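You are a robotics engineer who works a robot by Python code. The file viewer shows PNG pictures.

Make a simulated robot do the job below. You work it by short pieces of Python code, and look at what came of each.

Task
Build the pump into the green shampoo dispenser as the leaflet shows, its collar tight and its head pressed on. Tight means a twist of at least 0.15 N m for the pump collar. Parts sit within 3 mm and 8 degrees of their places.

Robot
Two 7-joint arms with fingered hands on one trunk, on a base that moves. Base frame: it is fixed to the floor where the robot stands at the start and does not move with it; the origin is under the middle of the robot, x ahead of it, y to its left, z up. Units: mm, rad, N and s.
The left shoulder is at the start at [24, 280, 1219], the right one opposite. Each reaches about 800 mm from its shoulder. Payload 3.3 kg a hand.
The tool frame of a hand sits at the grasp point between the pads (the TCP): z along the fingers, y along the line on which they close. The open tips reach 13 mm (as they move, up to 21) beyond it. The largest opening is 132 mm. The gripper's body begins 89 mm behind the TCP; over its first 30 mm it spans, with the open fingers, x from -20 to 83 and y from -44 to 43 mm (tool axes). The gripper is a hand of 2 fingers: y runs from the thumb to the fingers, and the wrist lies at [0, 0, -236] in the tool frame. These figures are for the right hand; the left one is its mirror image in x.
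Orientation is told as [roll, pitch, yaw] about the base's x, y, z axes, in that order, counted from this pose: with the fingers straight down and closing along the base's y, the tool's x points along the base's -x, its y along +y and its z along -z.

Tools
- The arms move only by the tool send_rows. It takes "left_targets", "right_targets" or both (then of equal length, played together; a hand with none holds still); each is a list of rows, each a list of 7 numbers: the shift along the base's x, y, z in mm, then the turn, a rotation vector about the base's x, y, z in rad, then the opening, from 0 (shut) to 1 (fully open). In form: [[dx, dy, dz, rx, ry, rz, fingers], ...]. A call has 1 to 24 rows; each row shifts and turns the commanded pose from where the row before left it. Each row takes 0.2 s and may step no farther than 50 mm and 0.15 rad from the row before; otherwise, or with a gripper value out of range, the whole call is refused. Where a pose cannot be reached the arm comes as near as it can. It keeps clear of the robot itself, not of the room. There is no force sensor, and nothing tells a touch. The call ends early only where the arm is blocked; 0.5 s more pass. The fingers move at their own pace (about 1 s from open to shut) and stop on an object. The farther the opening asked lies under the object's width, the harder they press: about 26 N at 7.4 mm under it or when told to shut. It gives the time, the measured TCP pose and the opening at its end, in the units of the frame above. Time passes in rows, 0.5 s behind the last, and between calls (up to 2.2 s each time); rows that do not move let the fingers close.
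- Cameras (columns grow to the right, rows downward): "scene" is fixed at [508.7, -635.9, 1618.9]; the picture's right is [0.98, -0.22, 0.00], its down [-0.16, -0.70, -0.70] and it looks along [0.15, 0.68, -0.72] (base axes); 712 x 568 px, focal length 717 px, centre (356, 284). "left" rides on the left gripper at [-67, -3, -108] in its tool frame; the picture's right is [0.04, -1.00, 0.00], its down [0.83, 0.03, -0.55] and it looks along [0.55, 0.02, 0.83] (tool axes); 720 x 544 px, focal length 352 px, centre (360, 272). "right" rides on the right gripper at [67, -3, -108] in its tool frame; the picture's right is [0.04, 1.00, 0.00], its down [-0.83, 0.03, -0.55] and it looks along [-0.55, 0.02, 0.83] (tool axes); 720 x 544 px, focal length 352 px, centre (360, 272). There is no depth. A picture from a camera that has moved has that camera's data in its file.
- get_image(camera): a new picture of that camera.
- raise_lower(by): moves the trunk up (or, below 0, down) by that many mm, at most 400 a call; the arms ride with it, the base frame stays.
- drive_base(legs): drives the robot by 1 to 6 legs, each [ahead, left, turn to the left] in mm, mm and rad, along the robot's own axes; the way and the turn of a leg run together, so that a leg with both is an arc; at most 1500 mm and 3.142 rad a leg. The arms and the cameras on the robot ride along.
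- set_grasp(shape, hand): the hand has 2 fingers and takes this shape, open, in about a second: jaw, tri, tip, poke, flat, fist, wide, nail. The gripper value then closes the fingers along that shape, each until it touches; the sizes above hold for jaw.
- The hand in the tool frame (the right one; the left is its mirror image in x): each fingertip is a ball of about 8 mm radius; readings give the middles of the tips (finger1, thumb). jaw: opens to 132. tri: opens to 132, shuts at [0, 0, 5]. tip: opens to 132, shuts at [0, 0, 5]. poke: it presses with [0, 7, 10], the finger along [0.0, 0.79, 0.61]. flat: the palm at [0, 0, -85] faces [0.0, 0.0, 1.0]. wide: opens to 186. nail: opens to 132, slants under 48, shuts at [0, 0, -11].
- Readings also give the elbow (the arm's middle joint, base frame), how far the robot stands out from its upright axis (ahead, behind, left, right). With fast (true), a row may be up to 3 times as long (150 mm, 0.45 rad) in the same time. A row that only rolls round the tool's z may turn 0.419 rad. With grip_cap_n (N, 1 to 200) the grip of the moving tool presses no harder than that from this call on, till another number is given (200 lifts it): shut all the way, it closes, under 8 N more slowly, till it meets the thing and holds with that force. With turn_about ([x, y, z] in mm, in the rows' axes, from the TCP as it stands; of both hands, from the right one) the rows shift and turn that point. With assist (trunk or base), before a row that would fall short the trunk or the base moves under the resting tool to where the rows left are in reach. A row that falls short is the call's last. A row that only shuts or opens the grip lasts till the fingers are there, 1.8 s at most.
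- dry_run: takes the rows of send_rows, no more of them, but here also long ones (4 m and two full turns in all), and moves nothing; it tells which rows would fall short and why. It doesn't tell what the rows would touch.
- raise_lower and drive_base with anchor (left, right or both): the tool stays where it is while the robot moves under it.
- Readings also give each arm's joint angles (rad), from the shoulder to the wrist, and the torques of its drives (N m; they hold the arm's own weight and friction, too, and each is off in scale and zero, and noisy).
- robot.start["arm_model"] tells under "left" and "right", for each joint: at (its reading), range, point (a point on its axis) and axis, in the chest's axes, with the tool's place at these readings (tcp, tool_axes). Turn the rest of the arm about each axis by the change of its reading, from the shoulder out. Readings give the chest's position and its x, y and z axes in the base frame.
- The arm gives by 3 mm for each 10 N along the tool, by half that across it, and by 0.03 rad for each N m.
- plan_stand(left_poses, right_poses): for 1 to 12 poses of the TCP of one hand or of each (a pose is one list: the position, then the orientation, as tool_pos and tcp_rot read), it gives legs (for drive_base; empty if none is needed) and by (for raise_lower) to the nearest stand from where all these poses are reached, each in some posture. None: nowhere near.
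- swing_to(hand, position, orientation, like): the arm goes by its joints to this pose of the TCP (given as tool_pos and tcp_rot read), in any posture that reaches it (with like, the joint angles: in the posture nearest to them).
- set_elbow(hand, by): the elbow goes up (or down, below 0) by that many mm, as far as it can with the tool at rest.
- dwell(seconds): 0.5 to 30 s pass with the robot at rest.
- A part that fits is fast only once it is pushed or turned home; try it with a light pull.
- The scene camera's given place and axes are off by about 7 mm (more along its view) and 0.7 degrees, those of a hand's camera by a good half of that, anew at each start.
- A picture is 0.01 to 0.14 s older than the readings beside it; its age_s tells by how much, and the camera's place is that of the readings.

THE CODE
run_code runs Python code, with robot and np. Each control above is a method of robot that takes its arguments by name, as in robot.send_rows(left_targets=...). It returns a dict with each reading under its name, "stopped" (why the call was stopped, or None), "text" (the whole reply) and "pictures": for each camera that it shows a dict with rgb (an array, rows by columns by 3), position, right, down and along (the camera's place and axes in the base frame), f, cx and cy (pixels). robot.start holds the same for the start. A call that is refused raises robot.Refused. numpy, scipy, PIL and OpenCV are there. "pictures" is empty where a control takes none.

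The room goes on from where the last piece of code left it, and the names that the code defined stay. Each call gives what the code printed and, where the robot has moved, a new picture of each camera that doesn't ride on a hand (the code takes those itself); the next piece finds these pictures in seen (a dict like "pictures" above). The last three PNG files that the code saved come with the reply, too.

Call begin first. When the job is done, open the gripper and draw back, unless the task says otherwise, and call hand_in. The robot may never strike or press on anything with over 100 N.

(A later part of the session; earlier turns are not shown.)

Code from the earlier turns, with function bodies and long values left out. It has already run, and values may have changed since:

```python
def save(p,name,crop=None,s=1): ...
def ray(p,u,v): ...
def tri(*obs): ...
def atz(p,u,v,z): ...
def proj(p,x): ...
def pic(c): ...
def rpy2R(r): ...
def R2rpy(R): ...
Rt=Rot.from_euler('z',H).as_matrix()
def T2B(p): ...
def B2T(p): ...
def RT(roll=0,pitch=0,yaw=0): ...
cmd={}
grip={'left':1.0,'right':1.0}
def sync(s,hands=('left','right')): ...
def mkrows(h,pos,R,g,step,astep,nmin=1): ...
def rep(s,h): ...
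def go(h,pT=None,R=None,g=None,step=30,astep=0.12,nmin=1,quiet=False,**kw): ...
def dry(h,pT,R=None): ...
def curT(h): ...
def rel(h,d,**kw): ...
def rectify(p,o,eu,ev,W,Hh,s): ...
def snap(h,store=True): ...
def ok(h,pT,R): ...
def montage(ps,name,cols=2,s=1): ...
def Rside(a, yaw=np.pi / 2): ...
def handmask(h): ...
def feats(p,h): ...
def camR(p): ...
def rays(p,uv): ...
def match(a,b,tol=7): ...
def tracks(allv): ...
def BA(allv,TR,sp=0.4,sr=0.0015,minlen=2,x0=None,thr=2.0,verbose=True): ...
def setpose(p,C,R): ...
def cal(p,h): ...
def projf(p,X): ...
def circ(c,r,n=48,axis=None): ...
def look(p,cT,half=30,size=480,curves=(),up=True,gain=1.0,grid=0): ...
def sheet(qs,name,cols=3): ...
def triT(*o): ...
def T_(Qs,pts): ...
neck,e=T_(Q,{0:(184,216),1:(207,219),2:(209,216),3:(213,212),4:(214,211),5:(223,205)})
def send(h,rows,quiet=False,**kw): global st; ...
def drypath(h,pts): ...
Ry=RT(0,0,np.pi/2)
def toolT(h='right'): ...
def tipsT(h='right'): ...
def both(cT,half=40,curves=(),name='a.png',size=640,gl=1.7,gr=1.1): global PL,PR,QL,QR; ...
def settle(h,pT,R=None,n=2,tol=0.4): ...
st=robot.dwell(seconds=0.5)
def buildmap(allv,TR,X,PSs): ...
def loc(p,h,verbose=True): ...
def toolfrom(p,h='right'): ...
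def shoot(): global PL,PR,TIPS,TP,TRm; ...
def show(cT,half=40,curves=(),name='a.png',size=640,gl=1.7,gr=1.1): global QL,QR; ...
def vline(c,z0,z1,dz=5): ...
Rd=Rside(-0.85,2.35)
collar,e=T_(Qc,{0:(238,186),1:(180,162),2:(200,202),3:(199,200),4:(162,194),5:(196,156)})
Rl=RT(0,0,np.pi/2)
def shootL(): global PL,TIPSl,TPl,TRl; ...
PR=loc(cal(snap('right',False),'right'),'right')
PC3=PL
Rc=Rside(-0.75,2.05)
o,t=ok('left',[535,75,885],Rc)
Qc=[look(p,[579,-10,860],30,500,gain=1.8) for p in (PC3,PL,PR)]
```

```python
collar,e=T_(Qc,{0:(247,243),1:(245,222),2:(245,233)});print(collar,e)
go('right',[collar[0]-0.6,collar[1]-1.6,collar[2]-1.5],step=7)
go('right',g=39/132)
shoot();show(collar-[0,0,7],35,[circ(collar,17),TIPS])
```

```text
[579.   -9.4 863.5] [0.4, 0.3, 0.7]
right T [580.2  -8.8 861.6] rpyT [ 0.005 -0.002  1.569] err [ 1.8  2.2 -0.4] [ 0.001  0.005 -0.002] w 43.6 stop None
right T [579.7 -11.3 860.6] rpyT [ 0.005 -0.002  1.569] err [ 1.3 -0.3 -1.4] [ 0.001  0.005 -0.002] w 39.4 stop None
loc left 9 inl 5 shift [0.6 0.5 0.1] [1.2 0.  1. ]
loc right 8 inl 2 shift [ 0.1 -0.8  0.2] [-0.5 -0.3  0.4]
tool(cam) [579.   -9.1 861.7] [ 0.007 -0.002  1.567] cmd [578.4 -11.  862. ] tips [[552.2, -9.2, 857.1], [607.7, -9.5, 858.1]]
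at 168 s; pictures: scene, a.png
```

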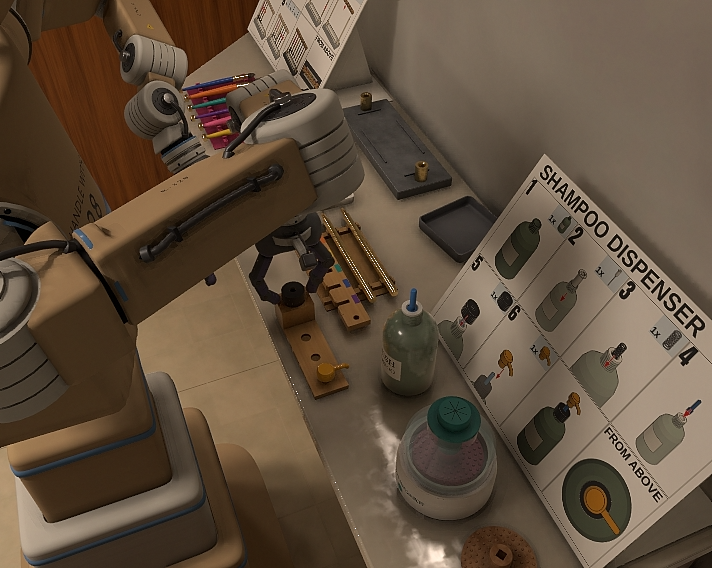

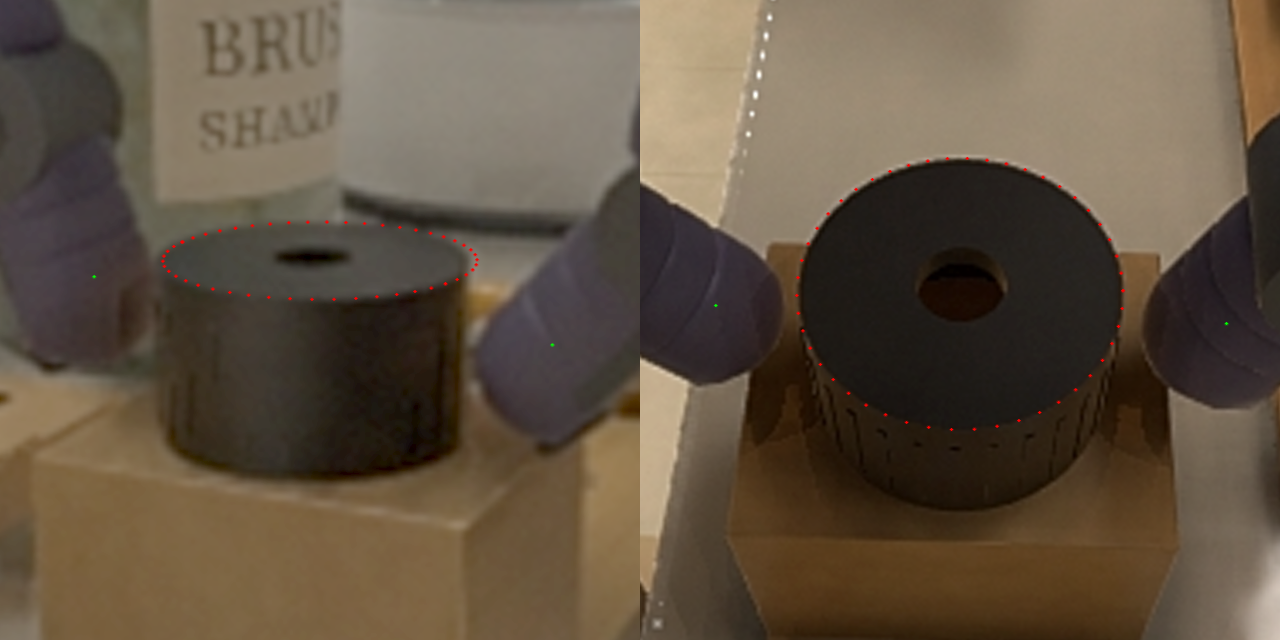

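```python
go('right',g=0,grip_cap_n=10)
rel('right',[0,0,20],step=6)
go('right',[590,-40,960],step=20);go('right',[630,-110,1015],step=20);go('right',[689.3,-171.3,1015],step=20)
go('left',[570,20,925],Rside(-0.75,2.15));go('left',[625,-100,965],Rd)
go('right',[689.3,-171.3,999],step=6)
stem=np.array([689.8,-169.8,974.5])
shoot();show(stem+[0,0,0],38,[vline(stem,940,1005),circ(stem,3.6),TIPS],size=760)
```

```text
right T [579.6 -11.3 860.6] rpyT [ 0.005 -0.002  1.569] err [ 1.2 -0.3 -1.4] [ 0.001  0.005 -0.002] w 30.5 stop None
right T [579.3  -9.2 880.7] rpyT [ 0.003 -0.002  1.567] err [ 0.9  1.8 -1.3] [ 0.001  0.003 -0.004] w 30.4 stop None
right T [588.9 -39.  960.7] rpyT [ 0.003 -0.002  1.567] err [-1.1  1.   0.7] [ 0.001  0.003 -0.004] w 30.4 stop None
right T [ 630.4 -107.7 1016.3] rpyT [ 0.003 -0.002  1.569] err [0.4 2.3 1.3] [ 0.001  0.003 -0.002] w 30.4 stop None
right T [ 690.2 -170.4 1014.1] rpyT [ 0.005 -0.002  1.569] err [ 0.9  0.9 -0.9] [ 0.001  0.005 -0.002] w 30.4 stop None
left T [573.   20.8 922.8] rpyT [-2.000e-03  7.510e-01  2.156e+00] err [ 3.   0.8 -2.2] [ 0.    -0.002  0.007] w 129.8 stop None
left T [ 628.3 -100.7  964.1] rpyT [0.003 0.846 2.353] err [ 3.3 -0.7 -0.9] [0.001 0.004 0.001] w 129.8 stop None
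right T [ 689.  -168.5  998.8] rpyT [ 0.005 -0.002  1.569] err [-0.3  2.8 -0.2] [ 0.001  0.005 -0.002] w 30.4 stop None
loc left 31 inl 17 shift [ 0.8 -0.4  0.4] [ 0.  -1.5  1.1]
loc right 39 inl 29 shift [-0.  -1.1  0.3] [-1.1  0.4 -0.2]
tool(cam) [ 689.6 -169.3  999.6] [ 0.005 -0.003  1.568] cmd [ 689.3 -171.3  999. ] tips [[667.2, -169.5, 994.6], [712.5, -168.9, 996.1]]
at 179 s; pictures: scene, a.png
```

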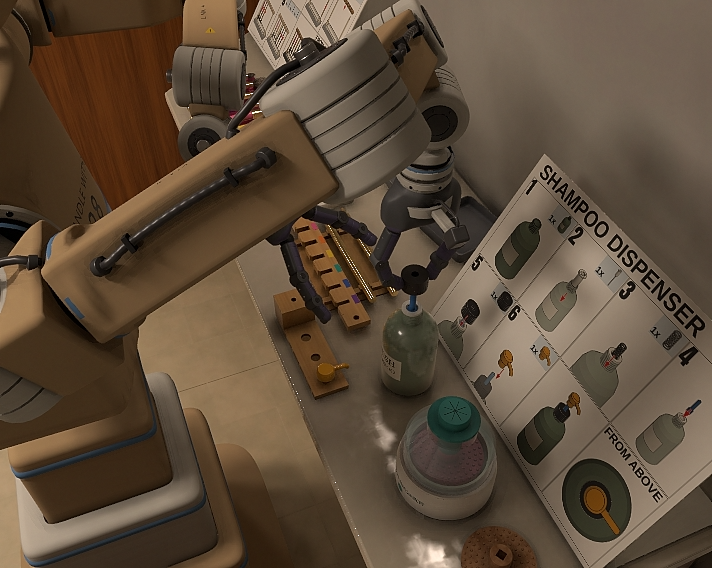

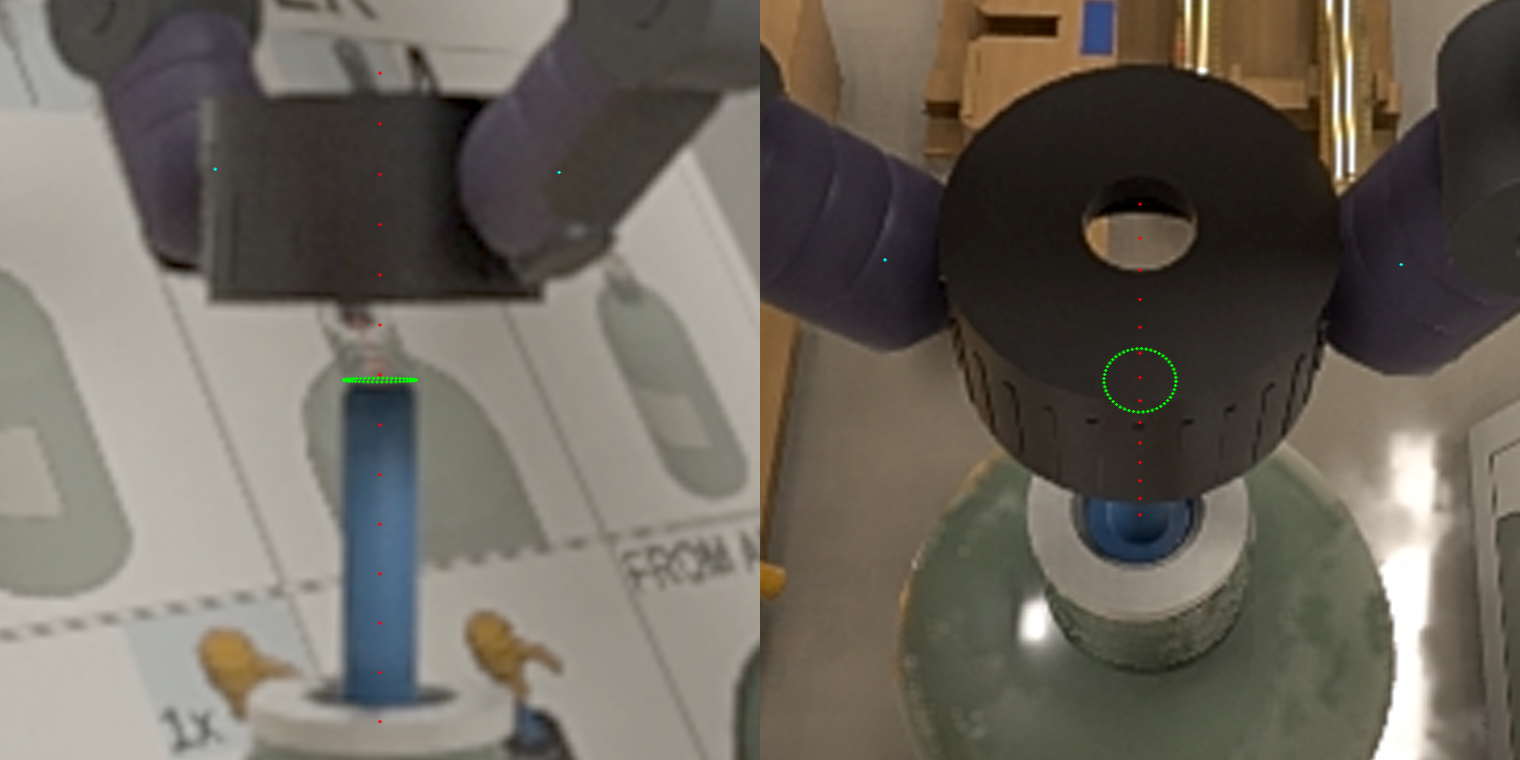

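```python
rel('right',[-0.15,-1.1,-24],step=4)
shoot();show(stem+[0,0,-8],32,[vline(stem,940,985),circ(stem,3.6)],size=760,gr=1.5)
```

```text
right T [ 688.5 -171.3  975.4] rpyT [ 0.003 -0.002  1.567] err [-0.6  1.1  0.4] [ 0.001  0.003 -0.004] w 30.4 stop None
loc left 36 inl 22 shift [ 0.8 -0.5  0.5] [-0.  -1.4  1.4]
loc right 32 inl 26 shift [ 0.4 -1.   0.8] [-2.  -1.6  0.6]
tool(cam) [ 689.2 -170.7  975.3] [ 0.006 -0.003  1.567] cmd [ 689.2 -172.4  975. ] tips [[666.8, -170.9, 970.3], [712.1, -170.4, 971.8]]
at 181 s; pictures: scene, a.png
```

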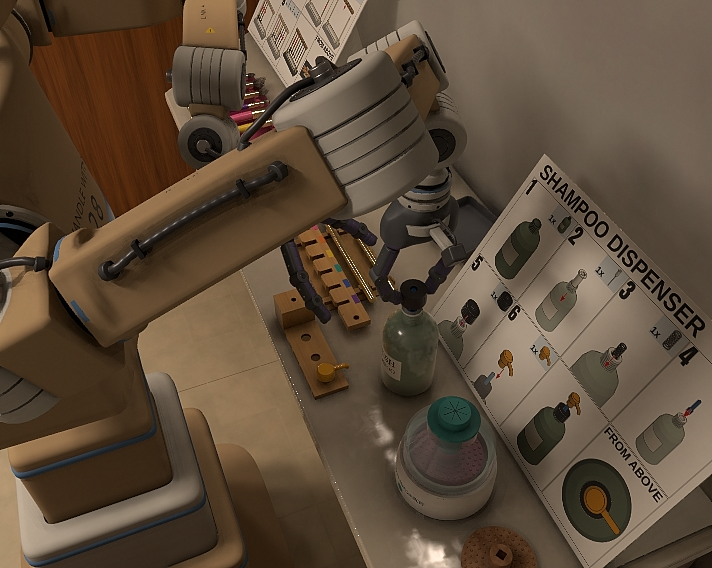

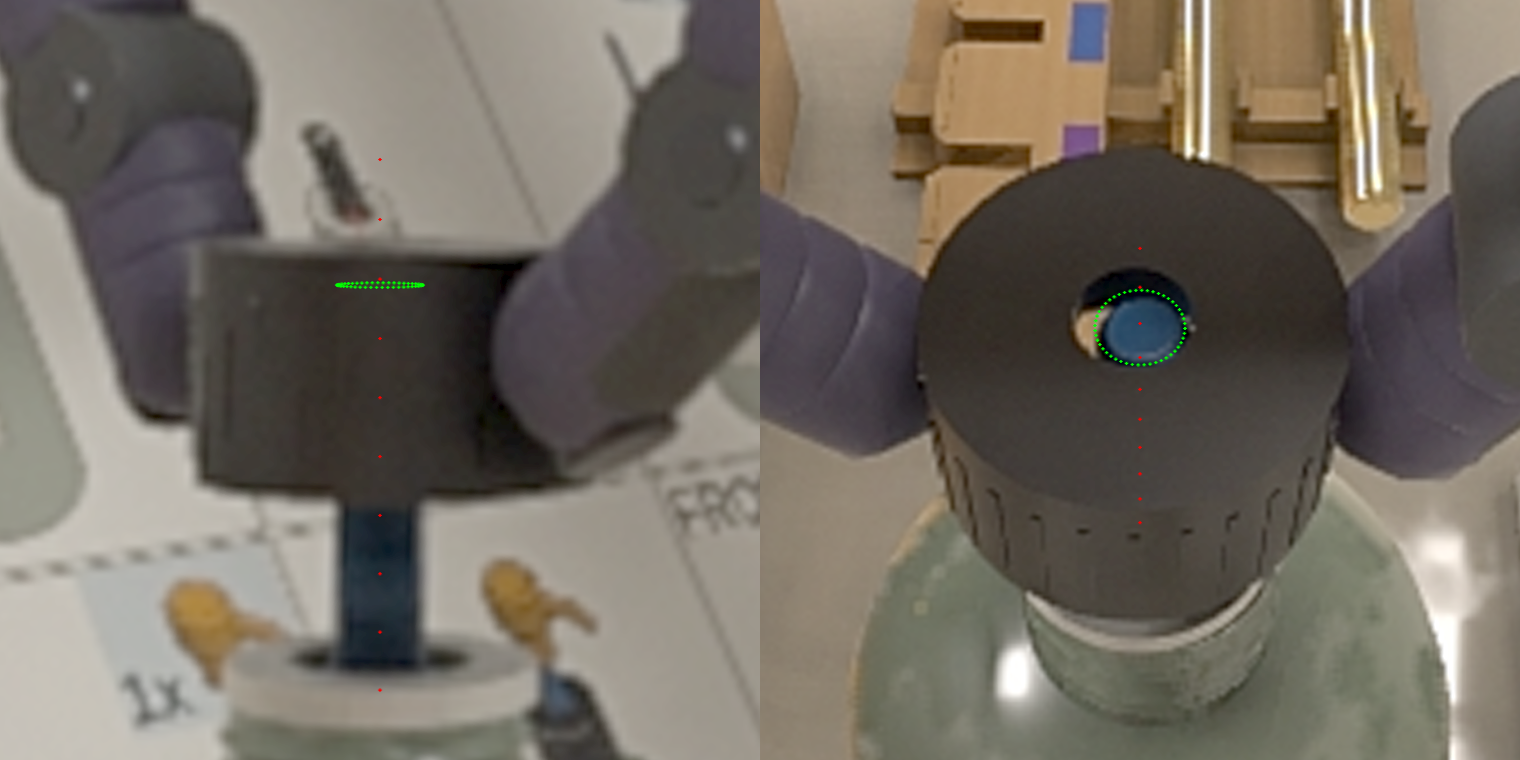

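```python
rel('right',[0.95,0.1,0])
rel('right',[0,0,-11],step=2)
shoot();show(stem+[0,0,-20],32,[vline(neck,925,985),circ(stem,3.6)],size=760,gr=1.5)
```

```text
right T [ 691.  -172.   974.2] rpyT [ 0.005 -0.002  1.569] err [ 0.9  0.3 -0.8] [ 0.001  0.005 -0.002] w 30.4 stop None
right T [ 689.5 -170.2  964. ] rpyT [ 0.005 -0.002  1.567] err [-0.6  2.1  0. ] [ 0.001  0.005 -0.004] w 30.4 stop None
loc left 33 inl 19 shift [ 0.8 -0.3  0.5] [ 0.  -1.3  1.1]
loc right 30 inl 25 shift [ 0.7 -1.1 -0.2] [-2.1 -1.   0.2]
tool(cam) [ 690.1 -170.8  964.9] [ 5.000e-03 -1.000e-03  1.567e+00] cmd [ 690.1 -172.3  964. ] tips [[667.6, -171.0, 959.8], [712.9, -170.4, 961.4]]
at 183 s; pictures: scene, a.png
```

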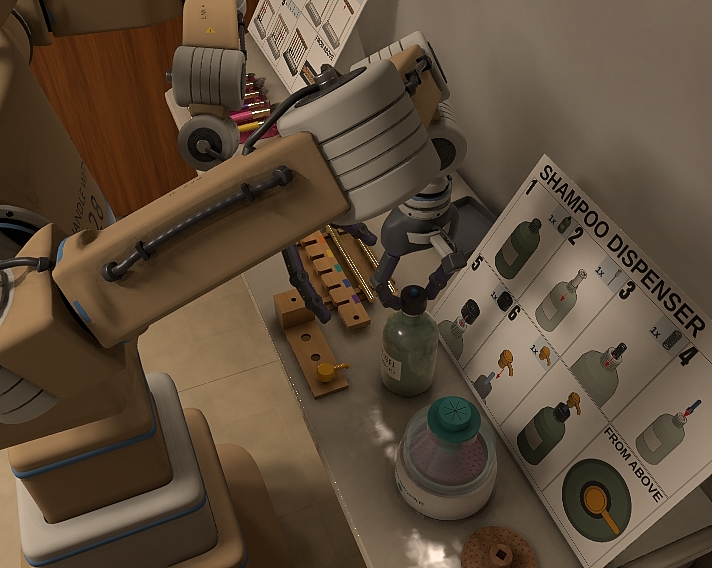

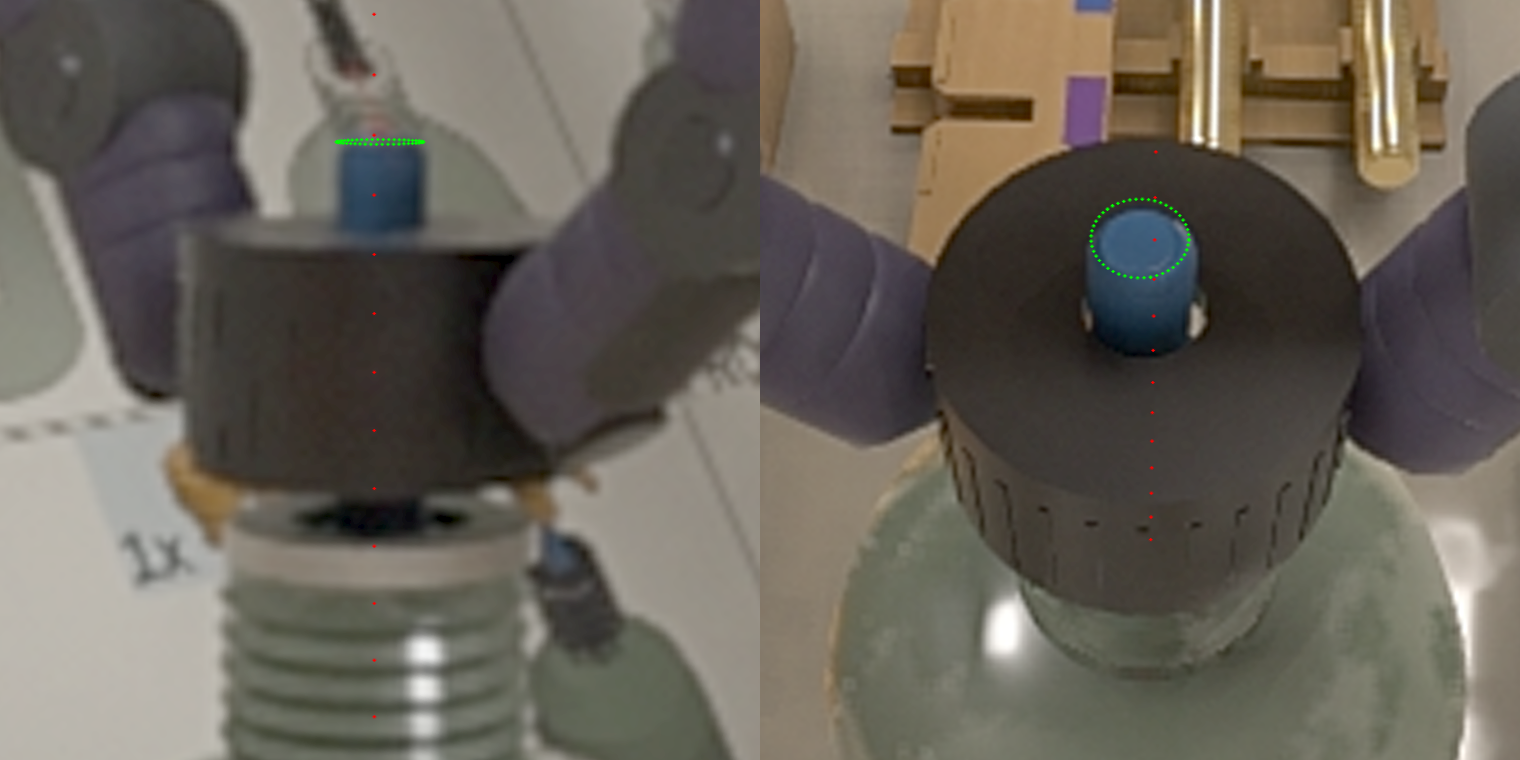

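```python
rel('right',[0.3,0.5,-3])
qs=[]
for i in range(4):
    rel('right',[0,0,-3],step=1.5);print(st['right_joint torques'])
    shoot();qs.append(look(PL,neck+[0,0,12],32,600,[vline(neck,925,985)],gain=1.7))
    if i==2: break
sheet(qs,'a.png',3)
```

```text
right T [ 690.9 -169.4  961.5] rpyT [ 0.005 -0.002  1.569] err [0.5 2.4 0.5] [ 0.001  0.005 -0.002] w 30.4 stop None
right T [ 689.9 -169.9  957.7] rpyT [ 0.005 -0.002  1.569] err [-0.5  1.9 -0.3] [ 0.001  0.005 -0.002] w 30.4 stop None
[13.46, 0.17, 3.58, -2.0, -0.23, 0.0, 0.05]
loc left 30 inl 18 shift [ 0.7 -0.2  0.6] [-0.2 -1.3  0.5]
loc right 33 inl 29 shift [ 0.2 -1.2  0.1] [-1.5  0.   0.4]
tool(cam) [ 689.9 -170.4  958.5] [ 0.006 -0.002  1.568] cmd [ 690.4 -171.8  958. ] tips [[667.5, -170.6, 953.5], [712.8, -170.1, 955.0]]
right T [ 691.6 -170.2  956. ] rpyT [ 0.005 -0.002  1.569] err [1.2 1.6 1. ] [ 0.001  0.005 -0.002] w 30.4 stop None
[13.14, 0.08, 3.58, -2.04, -0.09, -0.18, 0.06]
loc left 31 inl 19 shift [ 0.6 -0.2  0.6] [-0.4 -1.5  0.9]
loc right 29 inl 21 shift [-0.  -1.7 -0. ] [-2.9  0.1  0.8]
tool(cam) [ 691.1 -169.8  955.9] [ 0.006 -0.002  1.567] cmd [ 690.4 -171.8  955. ] tips [[668.7, -170.0, 950.9], [714.0, -169.5, 952.4]]
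right T [ 691.6 -170.6  952.3] rpyT [ 0.005 -0.002  1.569] err [1.2 1.2 0.3] [ 0.001  0.005 -0.002] w 30.4 stop None
[13.16, 0.83, 3.76, -1.5, -0.05, -0.14, 0.01]
loc left 32 inl 19 shift [ 0.6 -0.2  0.5] [-0.3 -1.4  0.9]
loc right 38 inl 28 shift [ 0.6 -0.3  0.5] [ 0.2 -1.1  0.5]
tool(cam) [ 690.4 -170.4  952.7] [ 0.003 -0.003  1.568] cmd [ 690.4 -171.8  952. ] tips [[668.0, -170.6, 947.6], [713.3, -170.0, 949.2]]
at 185 s; pictures: scene, a.png
```

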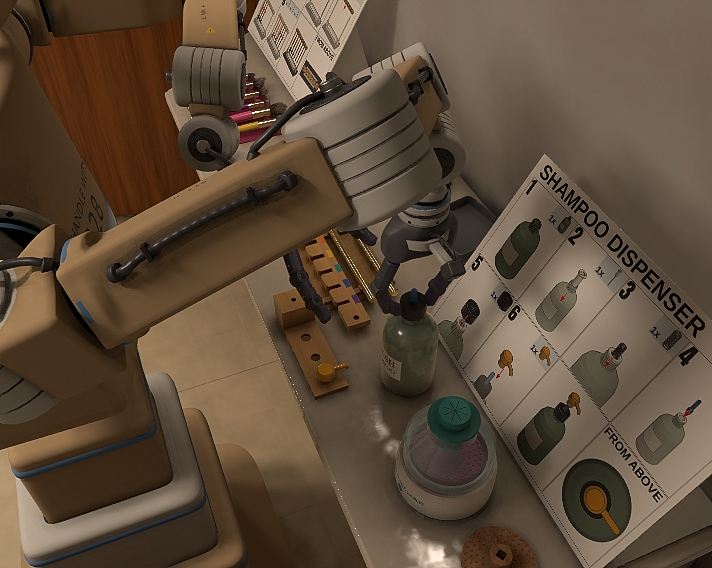

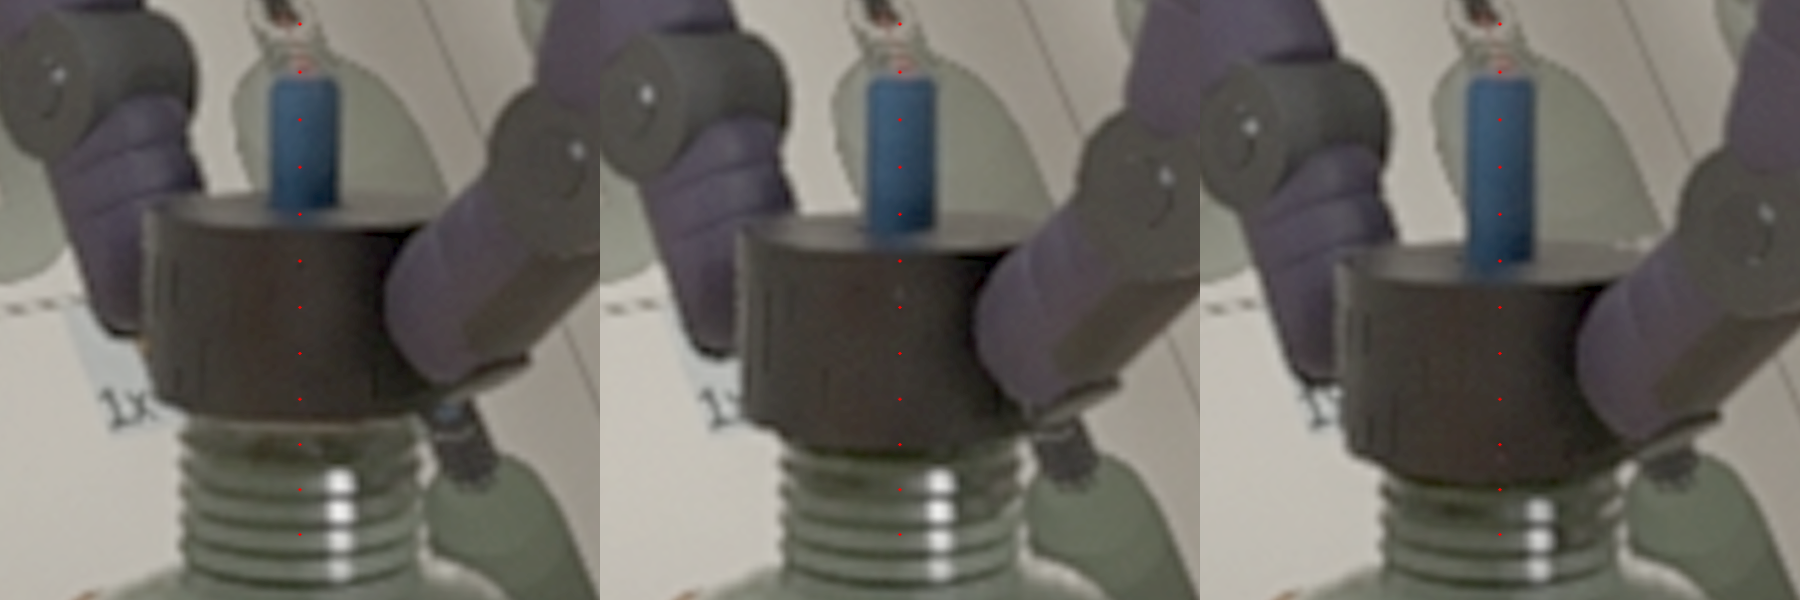

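```python
qs=[]
for i in range(3):
    rel('right',[0,0,-2],step=1);print(st['right_joint torques'])
    shoot();qs.append(look(PL,neck+[0,0,12],32,600,[vline(neck,925,985)],gain=1.7))
    if st['right_joint torques'][0]<11.3: break
sheet(qs,'a.png',3)
```

```text
right T [ 691.  -170.2  950.5] rpyT [ 0.003 -0.003  1.569] err [0.6 1.6 0.5] [ 0.002  0.003 -0.002] w 30.5 stop None
[12.4, 0.82, 3.01, -1.48, -0.27, -0.24, 0.03]
loc left 34 inl 16 shift [ 0.7 -0.3  0.5] [ 0.  -1.4  0.5]
loc right 35 inl 23 shift [-0.3  0.2 -0.8] [-1.   0.9  0.7]
tool(cam) [ 690.6 -170.1  951.7] [ 0.006 -0.003  1.568] cmd [ 690.4 -171.8  950. ] tips [[668.2, -170.3, 946.6], [713.5, -169.8, 948.2]]
right T [ 691.7 -169.6  949.9] rpyT [ 0.003 -0.002  1.567] err [1.3 2.2 1.9] [ 0.001  0.003 -0.004] w 30.9 stop None
[11.23, -0.46, 3.06, -1.29, 0.13, -0.16, 0.06]
loc left 29 inl 21 shift [ 0.4 -0.   0.5] [-0.9 -1.5  1.1]
loc right 27 inl 18 shift [ 0.2 -1.3 -0. ] [-2.4 -0.4  0.4]
tool(cam) [ 690.8 -169.6  950.4] [ 0.004 -0.002  1.567] cmd [ 690.4 -171.8  948. ] tips [[668.4, -169.8, 945.3], [713.0, -169.9, 946.7]]
at 187 s; pictures: scene, a.png
```

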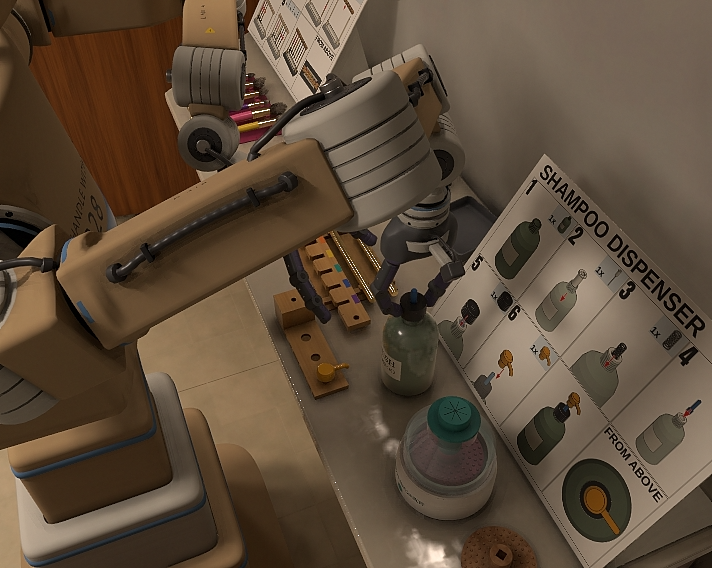

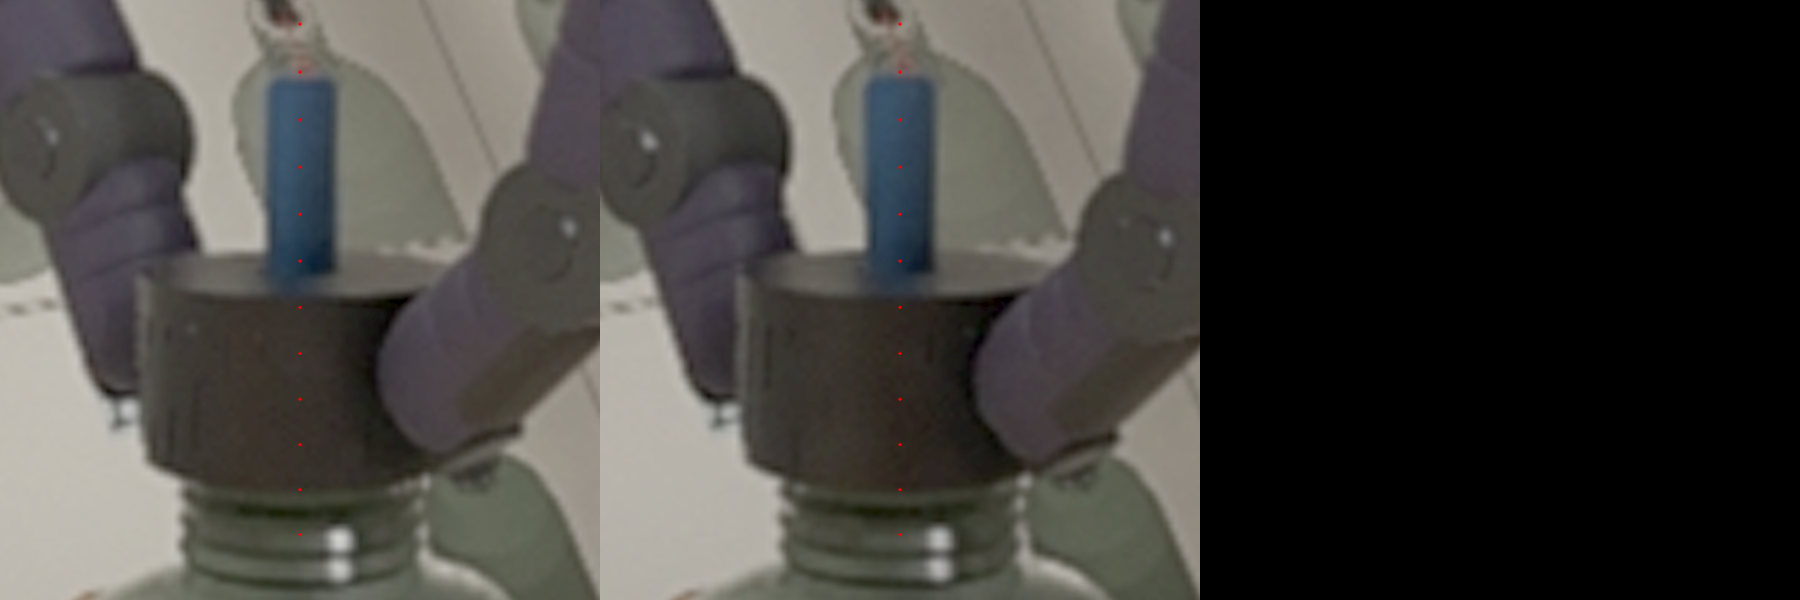

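```python
go('left',[605,-80,950],Rd)
def turn(da,dz,per=0.2,h='right',**kw):
    n=int(np.ceil(abs(da)/per));return send(h,[[0,0,dz/n,0,0,da/n,grip[h]]]*n,**kw)
def tq(): return st['right_joint torques']
qs=[];qb=[]
def obs():
    global PL
    PL=loc(cal(snap('left',False),'left'),'left',False)
    qs.append(look(PL,neck+[0,0,8],28,450,[vline(neck,925,985)],gain=1.7));qb.append(look(PL,[691,-170,870],55,450,[vline(neck,820,920,10)],gain=1.5))
obs()
for i in range(3):
    turn(-0.93,-0.5,per=0.14);print(tq(),st['right_joint angles'][6]);obs()
sheet(qs+qb,'a.png',4)
```

```text
left T [608.4 -80.2 946.8] rpyT [0.003 0.846 2.353] err [ 3.4 -0.2 -3.2] [0.001 0.004 0.001] w 129.8 stop None
right T [ 692.  -170.1  948.9] rpyT [ 0.002 -0.002  0.638] err [1.6 1.7 1.4] [ 0.003  0.    -0.003] w 31.0 stop None
[10.52, 0.25, 3.33, -0.65, -0.15, 0.22, 0.15] 0.621
right T [ 690.7 -169.7  948.1] rpyT [ 0.001 -0.005 -0.29 ] err [0.3 2.1 1.1] [ 0.    -0.005 -0.001] w 30.9 stop None
[10.49, -0.8, 3.8, -0.62, 0.21, 0.07, 0.06] 1.56
right T [ 690.3 -170.4  947.5] rpyT [ 0.005 -0.002 -1.215] err [-0.1  1.4  1. ] [ 0.001 -0.005  0.004] w 31.0 stop None
[10.79, 0.05, 4.14, -0.83, 0.45, -0.36, 0.15] 2.464
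at 193 s; pictures: scene, a.png
```

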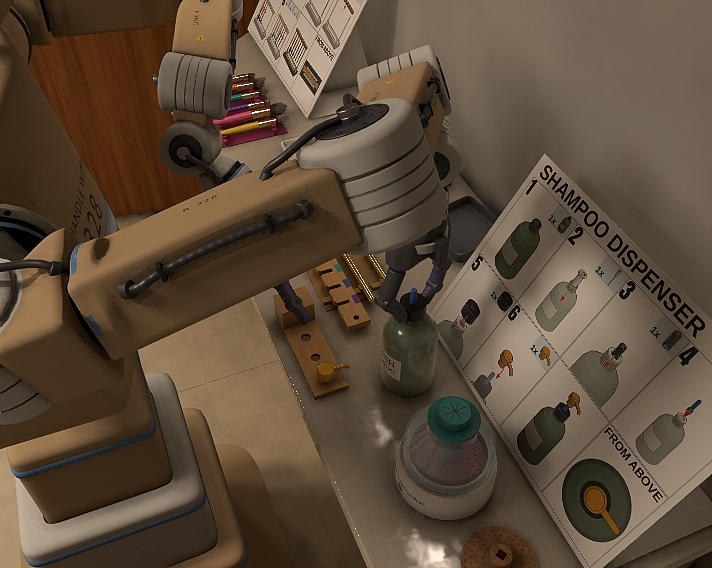

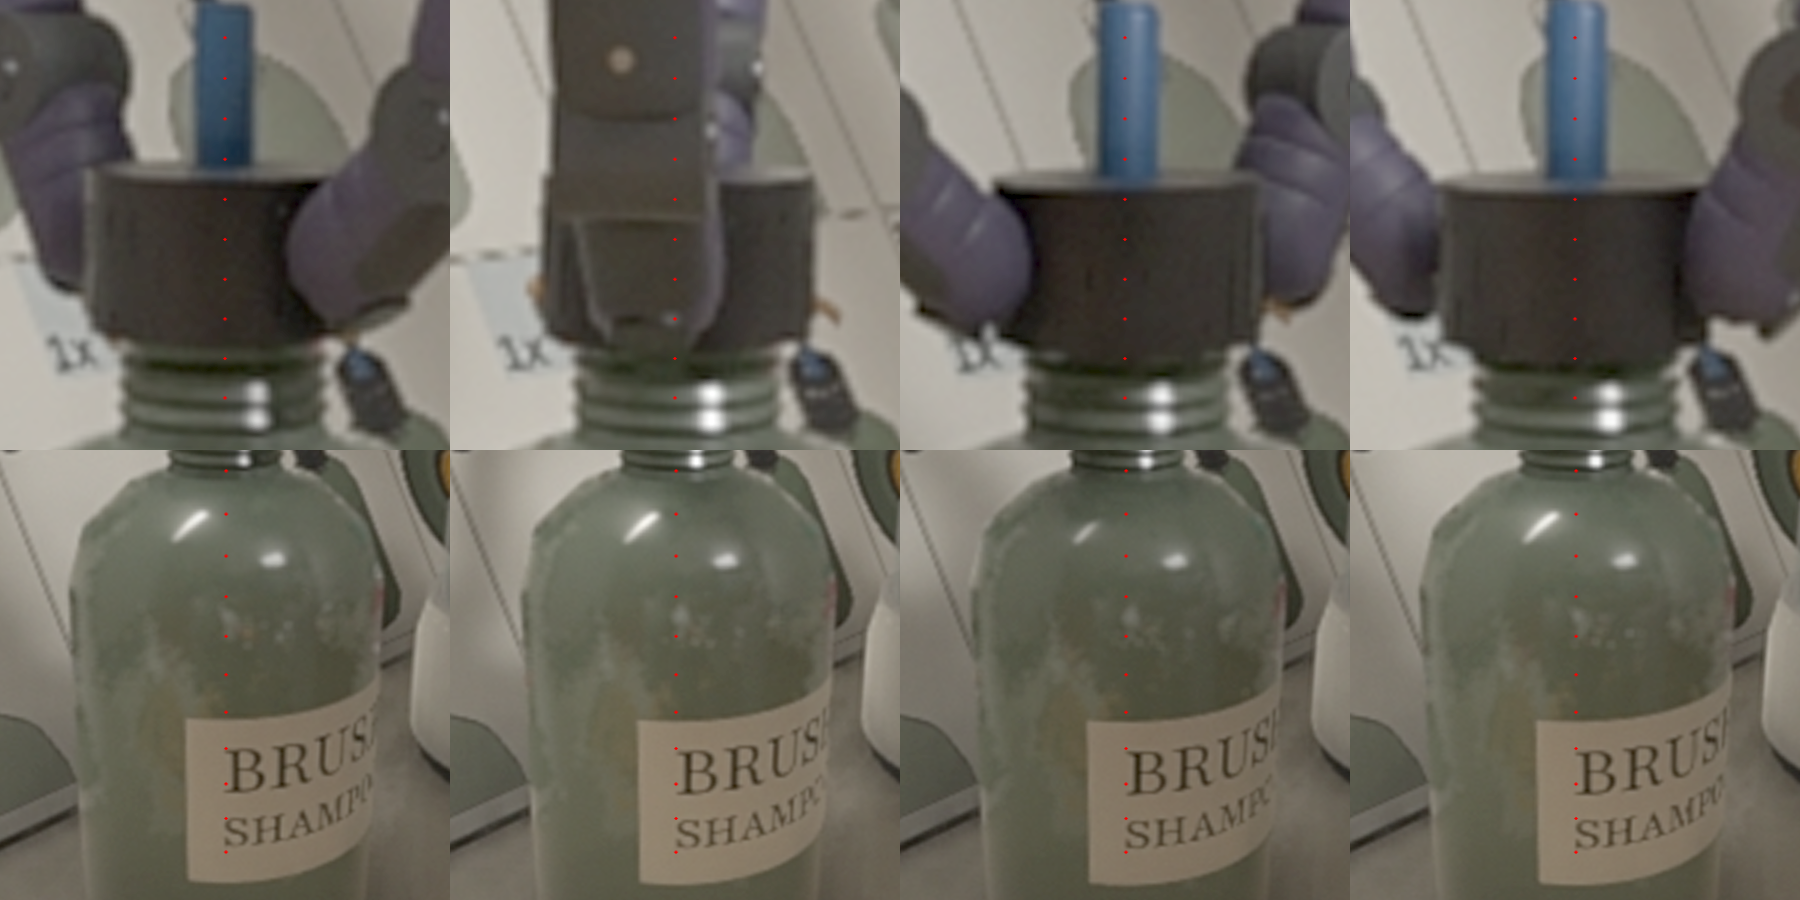

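```python
def yawT(): return R2rpy(Rt.T@cmd['right'][1])[2]
def rewind(j7=-2.85):
    da=st['right_joint angles'][6]-j7
    turn(da,0,per=0.35)
rel('right',[0,0,1.5]);go('right',g=46/132)
rewind();print(st['right_joint angles'],tq())
qs=[];qb=[];obs()
shoot();show(neck+[0,0,8],35,[vline(neck,925,985),TIPS],name='b.png')
```

```text
right T [ 690.4 -170.3  947.8] rpyT [ 0.004 -0.002 -1.217] err [ 0.   1.5 -0.2] [ 0.    -0.004  0.002] w 31.0 stop None
right T [ 692.7 -170.5  946.3] rpyT [ 0.004 -0.002 -1.22 ] err [ 2.3  1.3 -1.7] [ 0.    -0.004 -0.001] w 47.7 stop None
right T [ 691.  -169.3  947.7] rpyT [ 0.003  0.    -2.186] err [ 0.6  2.5 -0.3] [-0.001 -0.003 -0.002] w 45.6 stop None
[2.066, 0.063, -2.29, 1.484, -0.927, 0.524, -2.677] [12.73, 0.42, 2.94, -2.3, -0.04, -0.01, 0.01]
loc left 26 inl 19 shift [0.8 0.3 0.4] [ 1.1 -1.2  1.3]
loc right 38 inl 24 shift [-0.4 -0.1 -0.7] [0.1 0.5 0.5]
tool(cam) [ 691.3 -170.   948.2] [ 3.000e-03 -2.000e-03 -2.185e+00] cmd [ 690.4 -171.8  948. ] tips [[717.0, -188.2, 942.3], [664.2, -151.6, 943.2]]
at 199 s; pictures: scene, b.png
```

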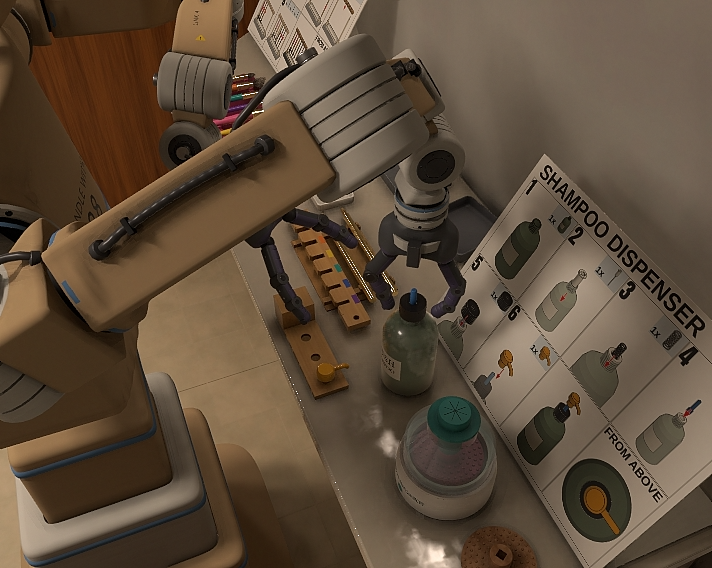

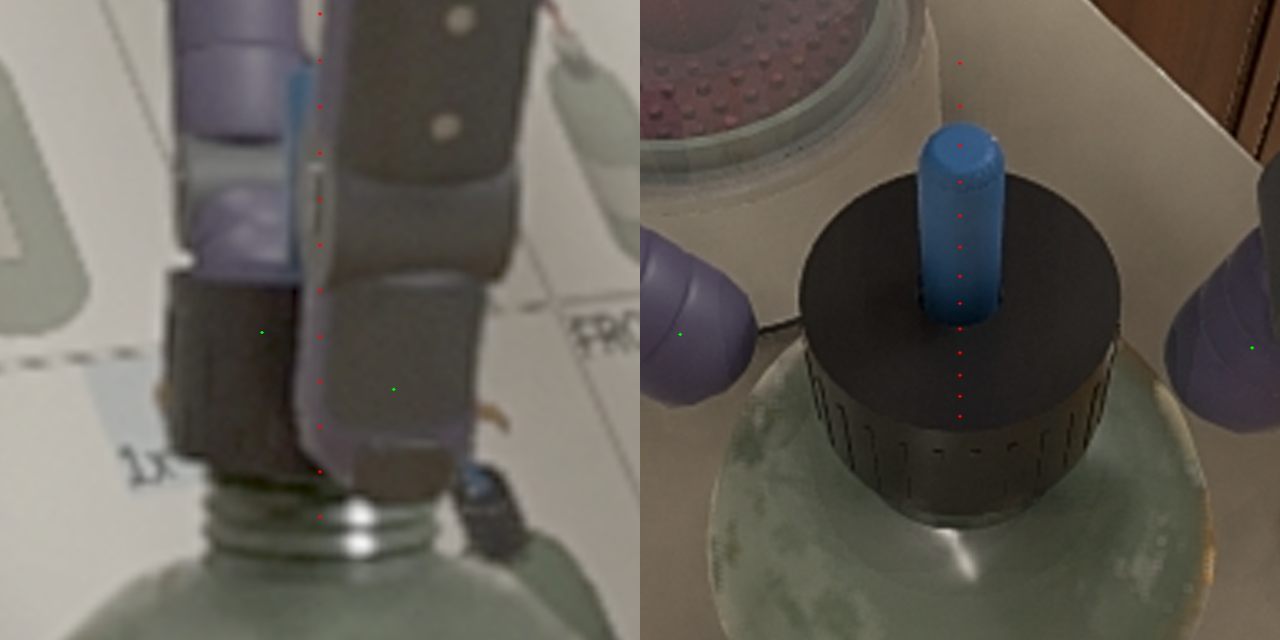

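```python
go('right',g=0,grip_cap_n=12)
qs=[];qb=[]
for i in range(4):
    turn(-1.3,-0.65-(0.4 if i==0 else 0),per=0.19);print(tq(),st['right_joint angles'][6]);obs()
sheet(qs+qb,'a.png',4)
```

```text
right T [ 690.7 -170.1  947.1] rpyT [ 2.00e-03 -3.00e-03 -2.19e+00] err [ 0.3  1.7 -0.9] [-0.004 -0.001 -0.006] w 28.7 stop None
right T [ 691.9 -168.7  946.9] rpyT [ 2.000e-03 -3.000e-03  2.791e+00] err [ 1.5  3.1 -0.1] [-0.001  0.003 -0.008] w 28.6 stop None
[12.84, 0.75, 3.67, -1.81, -0.42, -0.21, 0.12] -1.517
right T [ 689.5 -169.   945.7] rpyT [4.000e-03 1.000e-03 1.493e+00] err [-0.9  2.8 -0.6] [-0.001  0.004 -0.006] w 28.8 stop None
[12.72, -0.22, 3.59, -2.11, -0.18, -0.4, 0.05] -0.239
right T [ 690.8 -169.   944.8] rpyT [0.007 0.005 0.196] err [ 0.4  2.8 -0.8] [ 0.005  0.007 -0.003] w 28.8 stop None
[12.94, 0.76, 4.18, -1.18, -0.47, -0.32, 0.2] 1.056
right T [ 690.6 -170.7  943.3] rpyT [ 6.000e-03 -1.000e-03 -1.107e+00] err [ 0.2  1.1 -1.7] [ 0.003 -0.005 -0.006] w 28.8 stop None
[12.05, -0.06, 3.45, -1.14, -0.42, 0.06, 0.05] 2.368
at 208 s; pictures: scene, a.png
```

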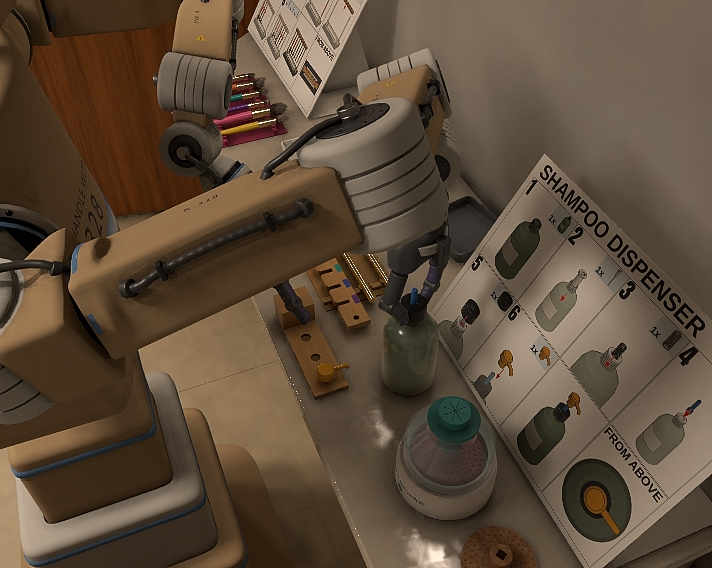

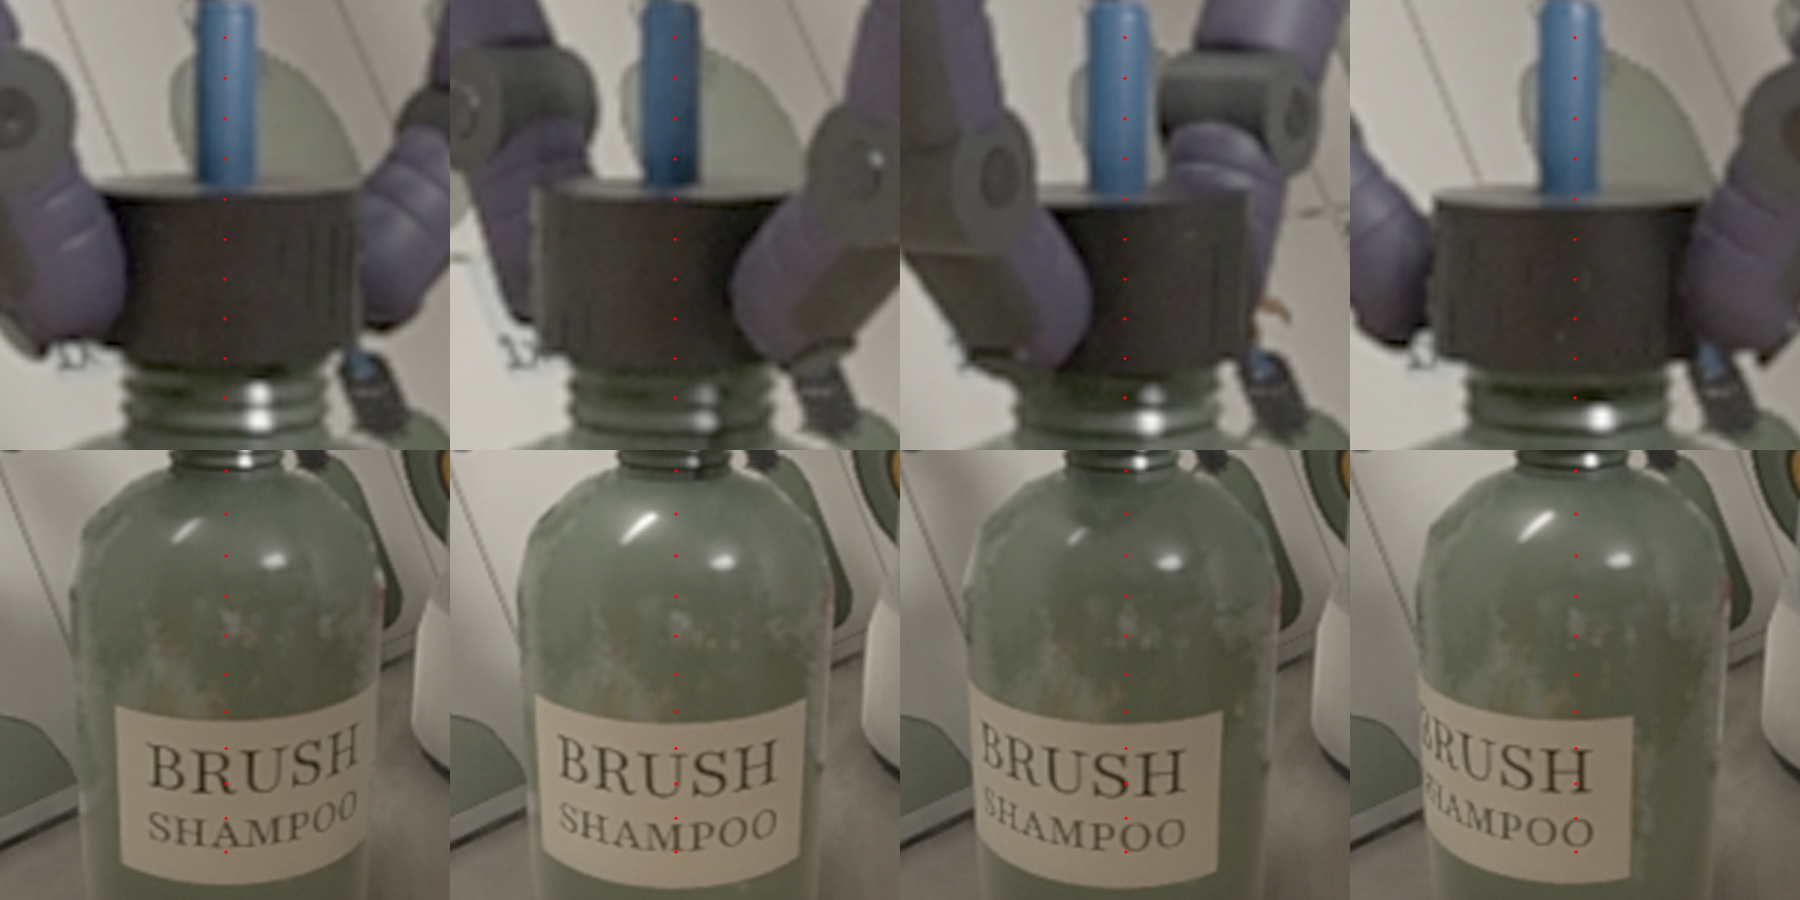

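```python
go('right',g=46/132)
turn(2.68,0,per=0.35)
shoot();show(neck+[0,0,8],30,[vline(neck,925,985),circ([neck[0],neck[1],950.5],16.85)],name='b.png')
Rh=Rside(-1.05,2.35)
zt=Rt.T@Rh[:,2];print(zt)
hold=np.array([691.3,-169.6,878])-5*zt
drypath('left',[(hold-np.array([zt[0],zt[1],0])*110+[0,0,25],Rh),(hold-np.array([zt[0],zt[1],0])*70,Rh),(hold,Rh)])
```

```text
right T [ 689.6 -170.5  944.5] rpyT [ 6.000e-03 -1.000e-03 -1.105e+00] err [-0.8  1.3 -0.5] [ 0.003 -0.005 -0.004] w 46.2 stop None
right T [ 691.4 -171.5  944. ] rpyT [0.006 0.    1.578] err [ 1.   0.3 -1. ] [-0.001  0.006 -0.001] w 46.4 stop None
loc left 21 inl 13 shift [0.8 0.3 0.4] [ 1.1 -1.3  1.2]
loc right 34 inl 21 shift [-0.5 -0.6  1.1] [-0.9  0.2  0.9]
tool(cam) [ 691.3 -170.8  945.1] [7.000e-03 1.000e-03 1.578e+00] cmd [ 690.4 -171.8  945. ] tips [[660.1, -171.1, 940.2], [723.7, -170.4, 940.7]]
[ 0.60954964 -0.61714851 -0.49757105]
every row is in reach
left fingertips at the last pose, as now bent (base frame): [[670.0, -107.0, 877.0], [755.0, 14.0, 877.0]]
at 211 s; pictures: scene, b.png
```

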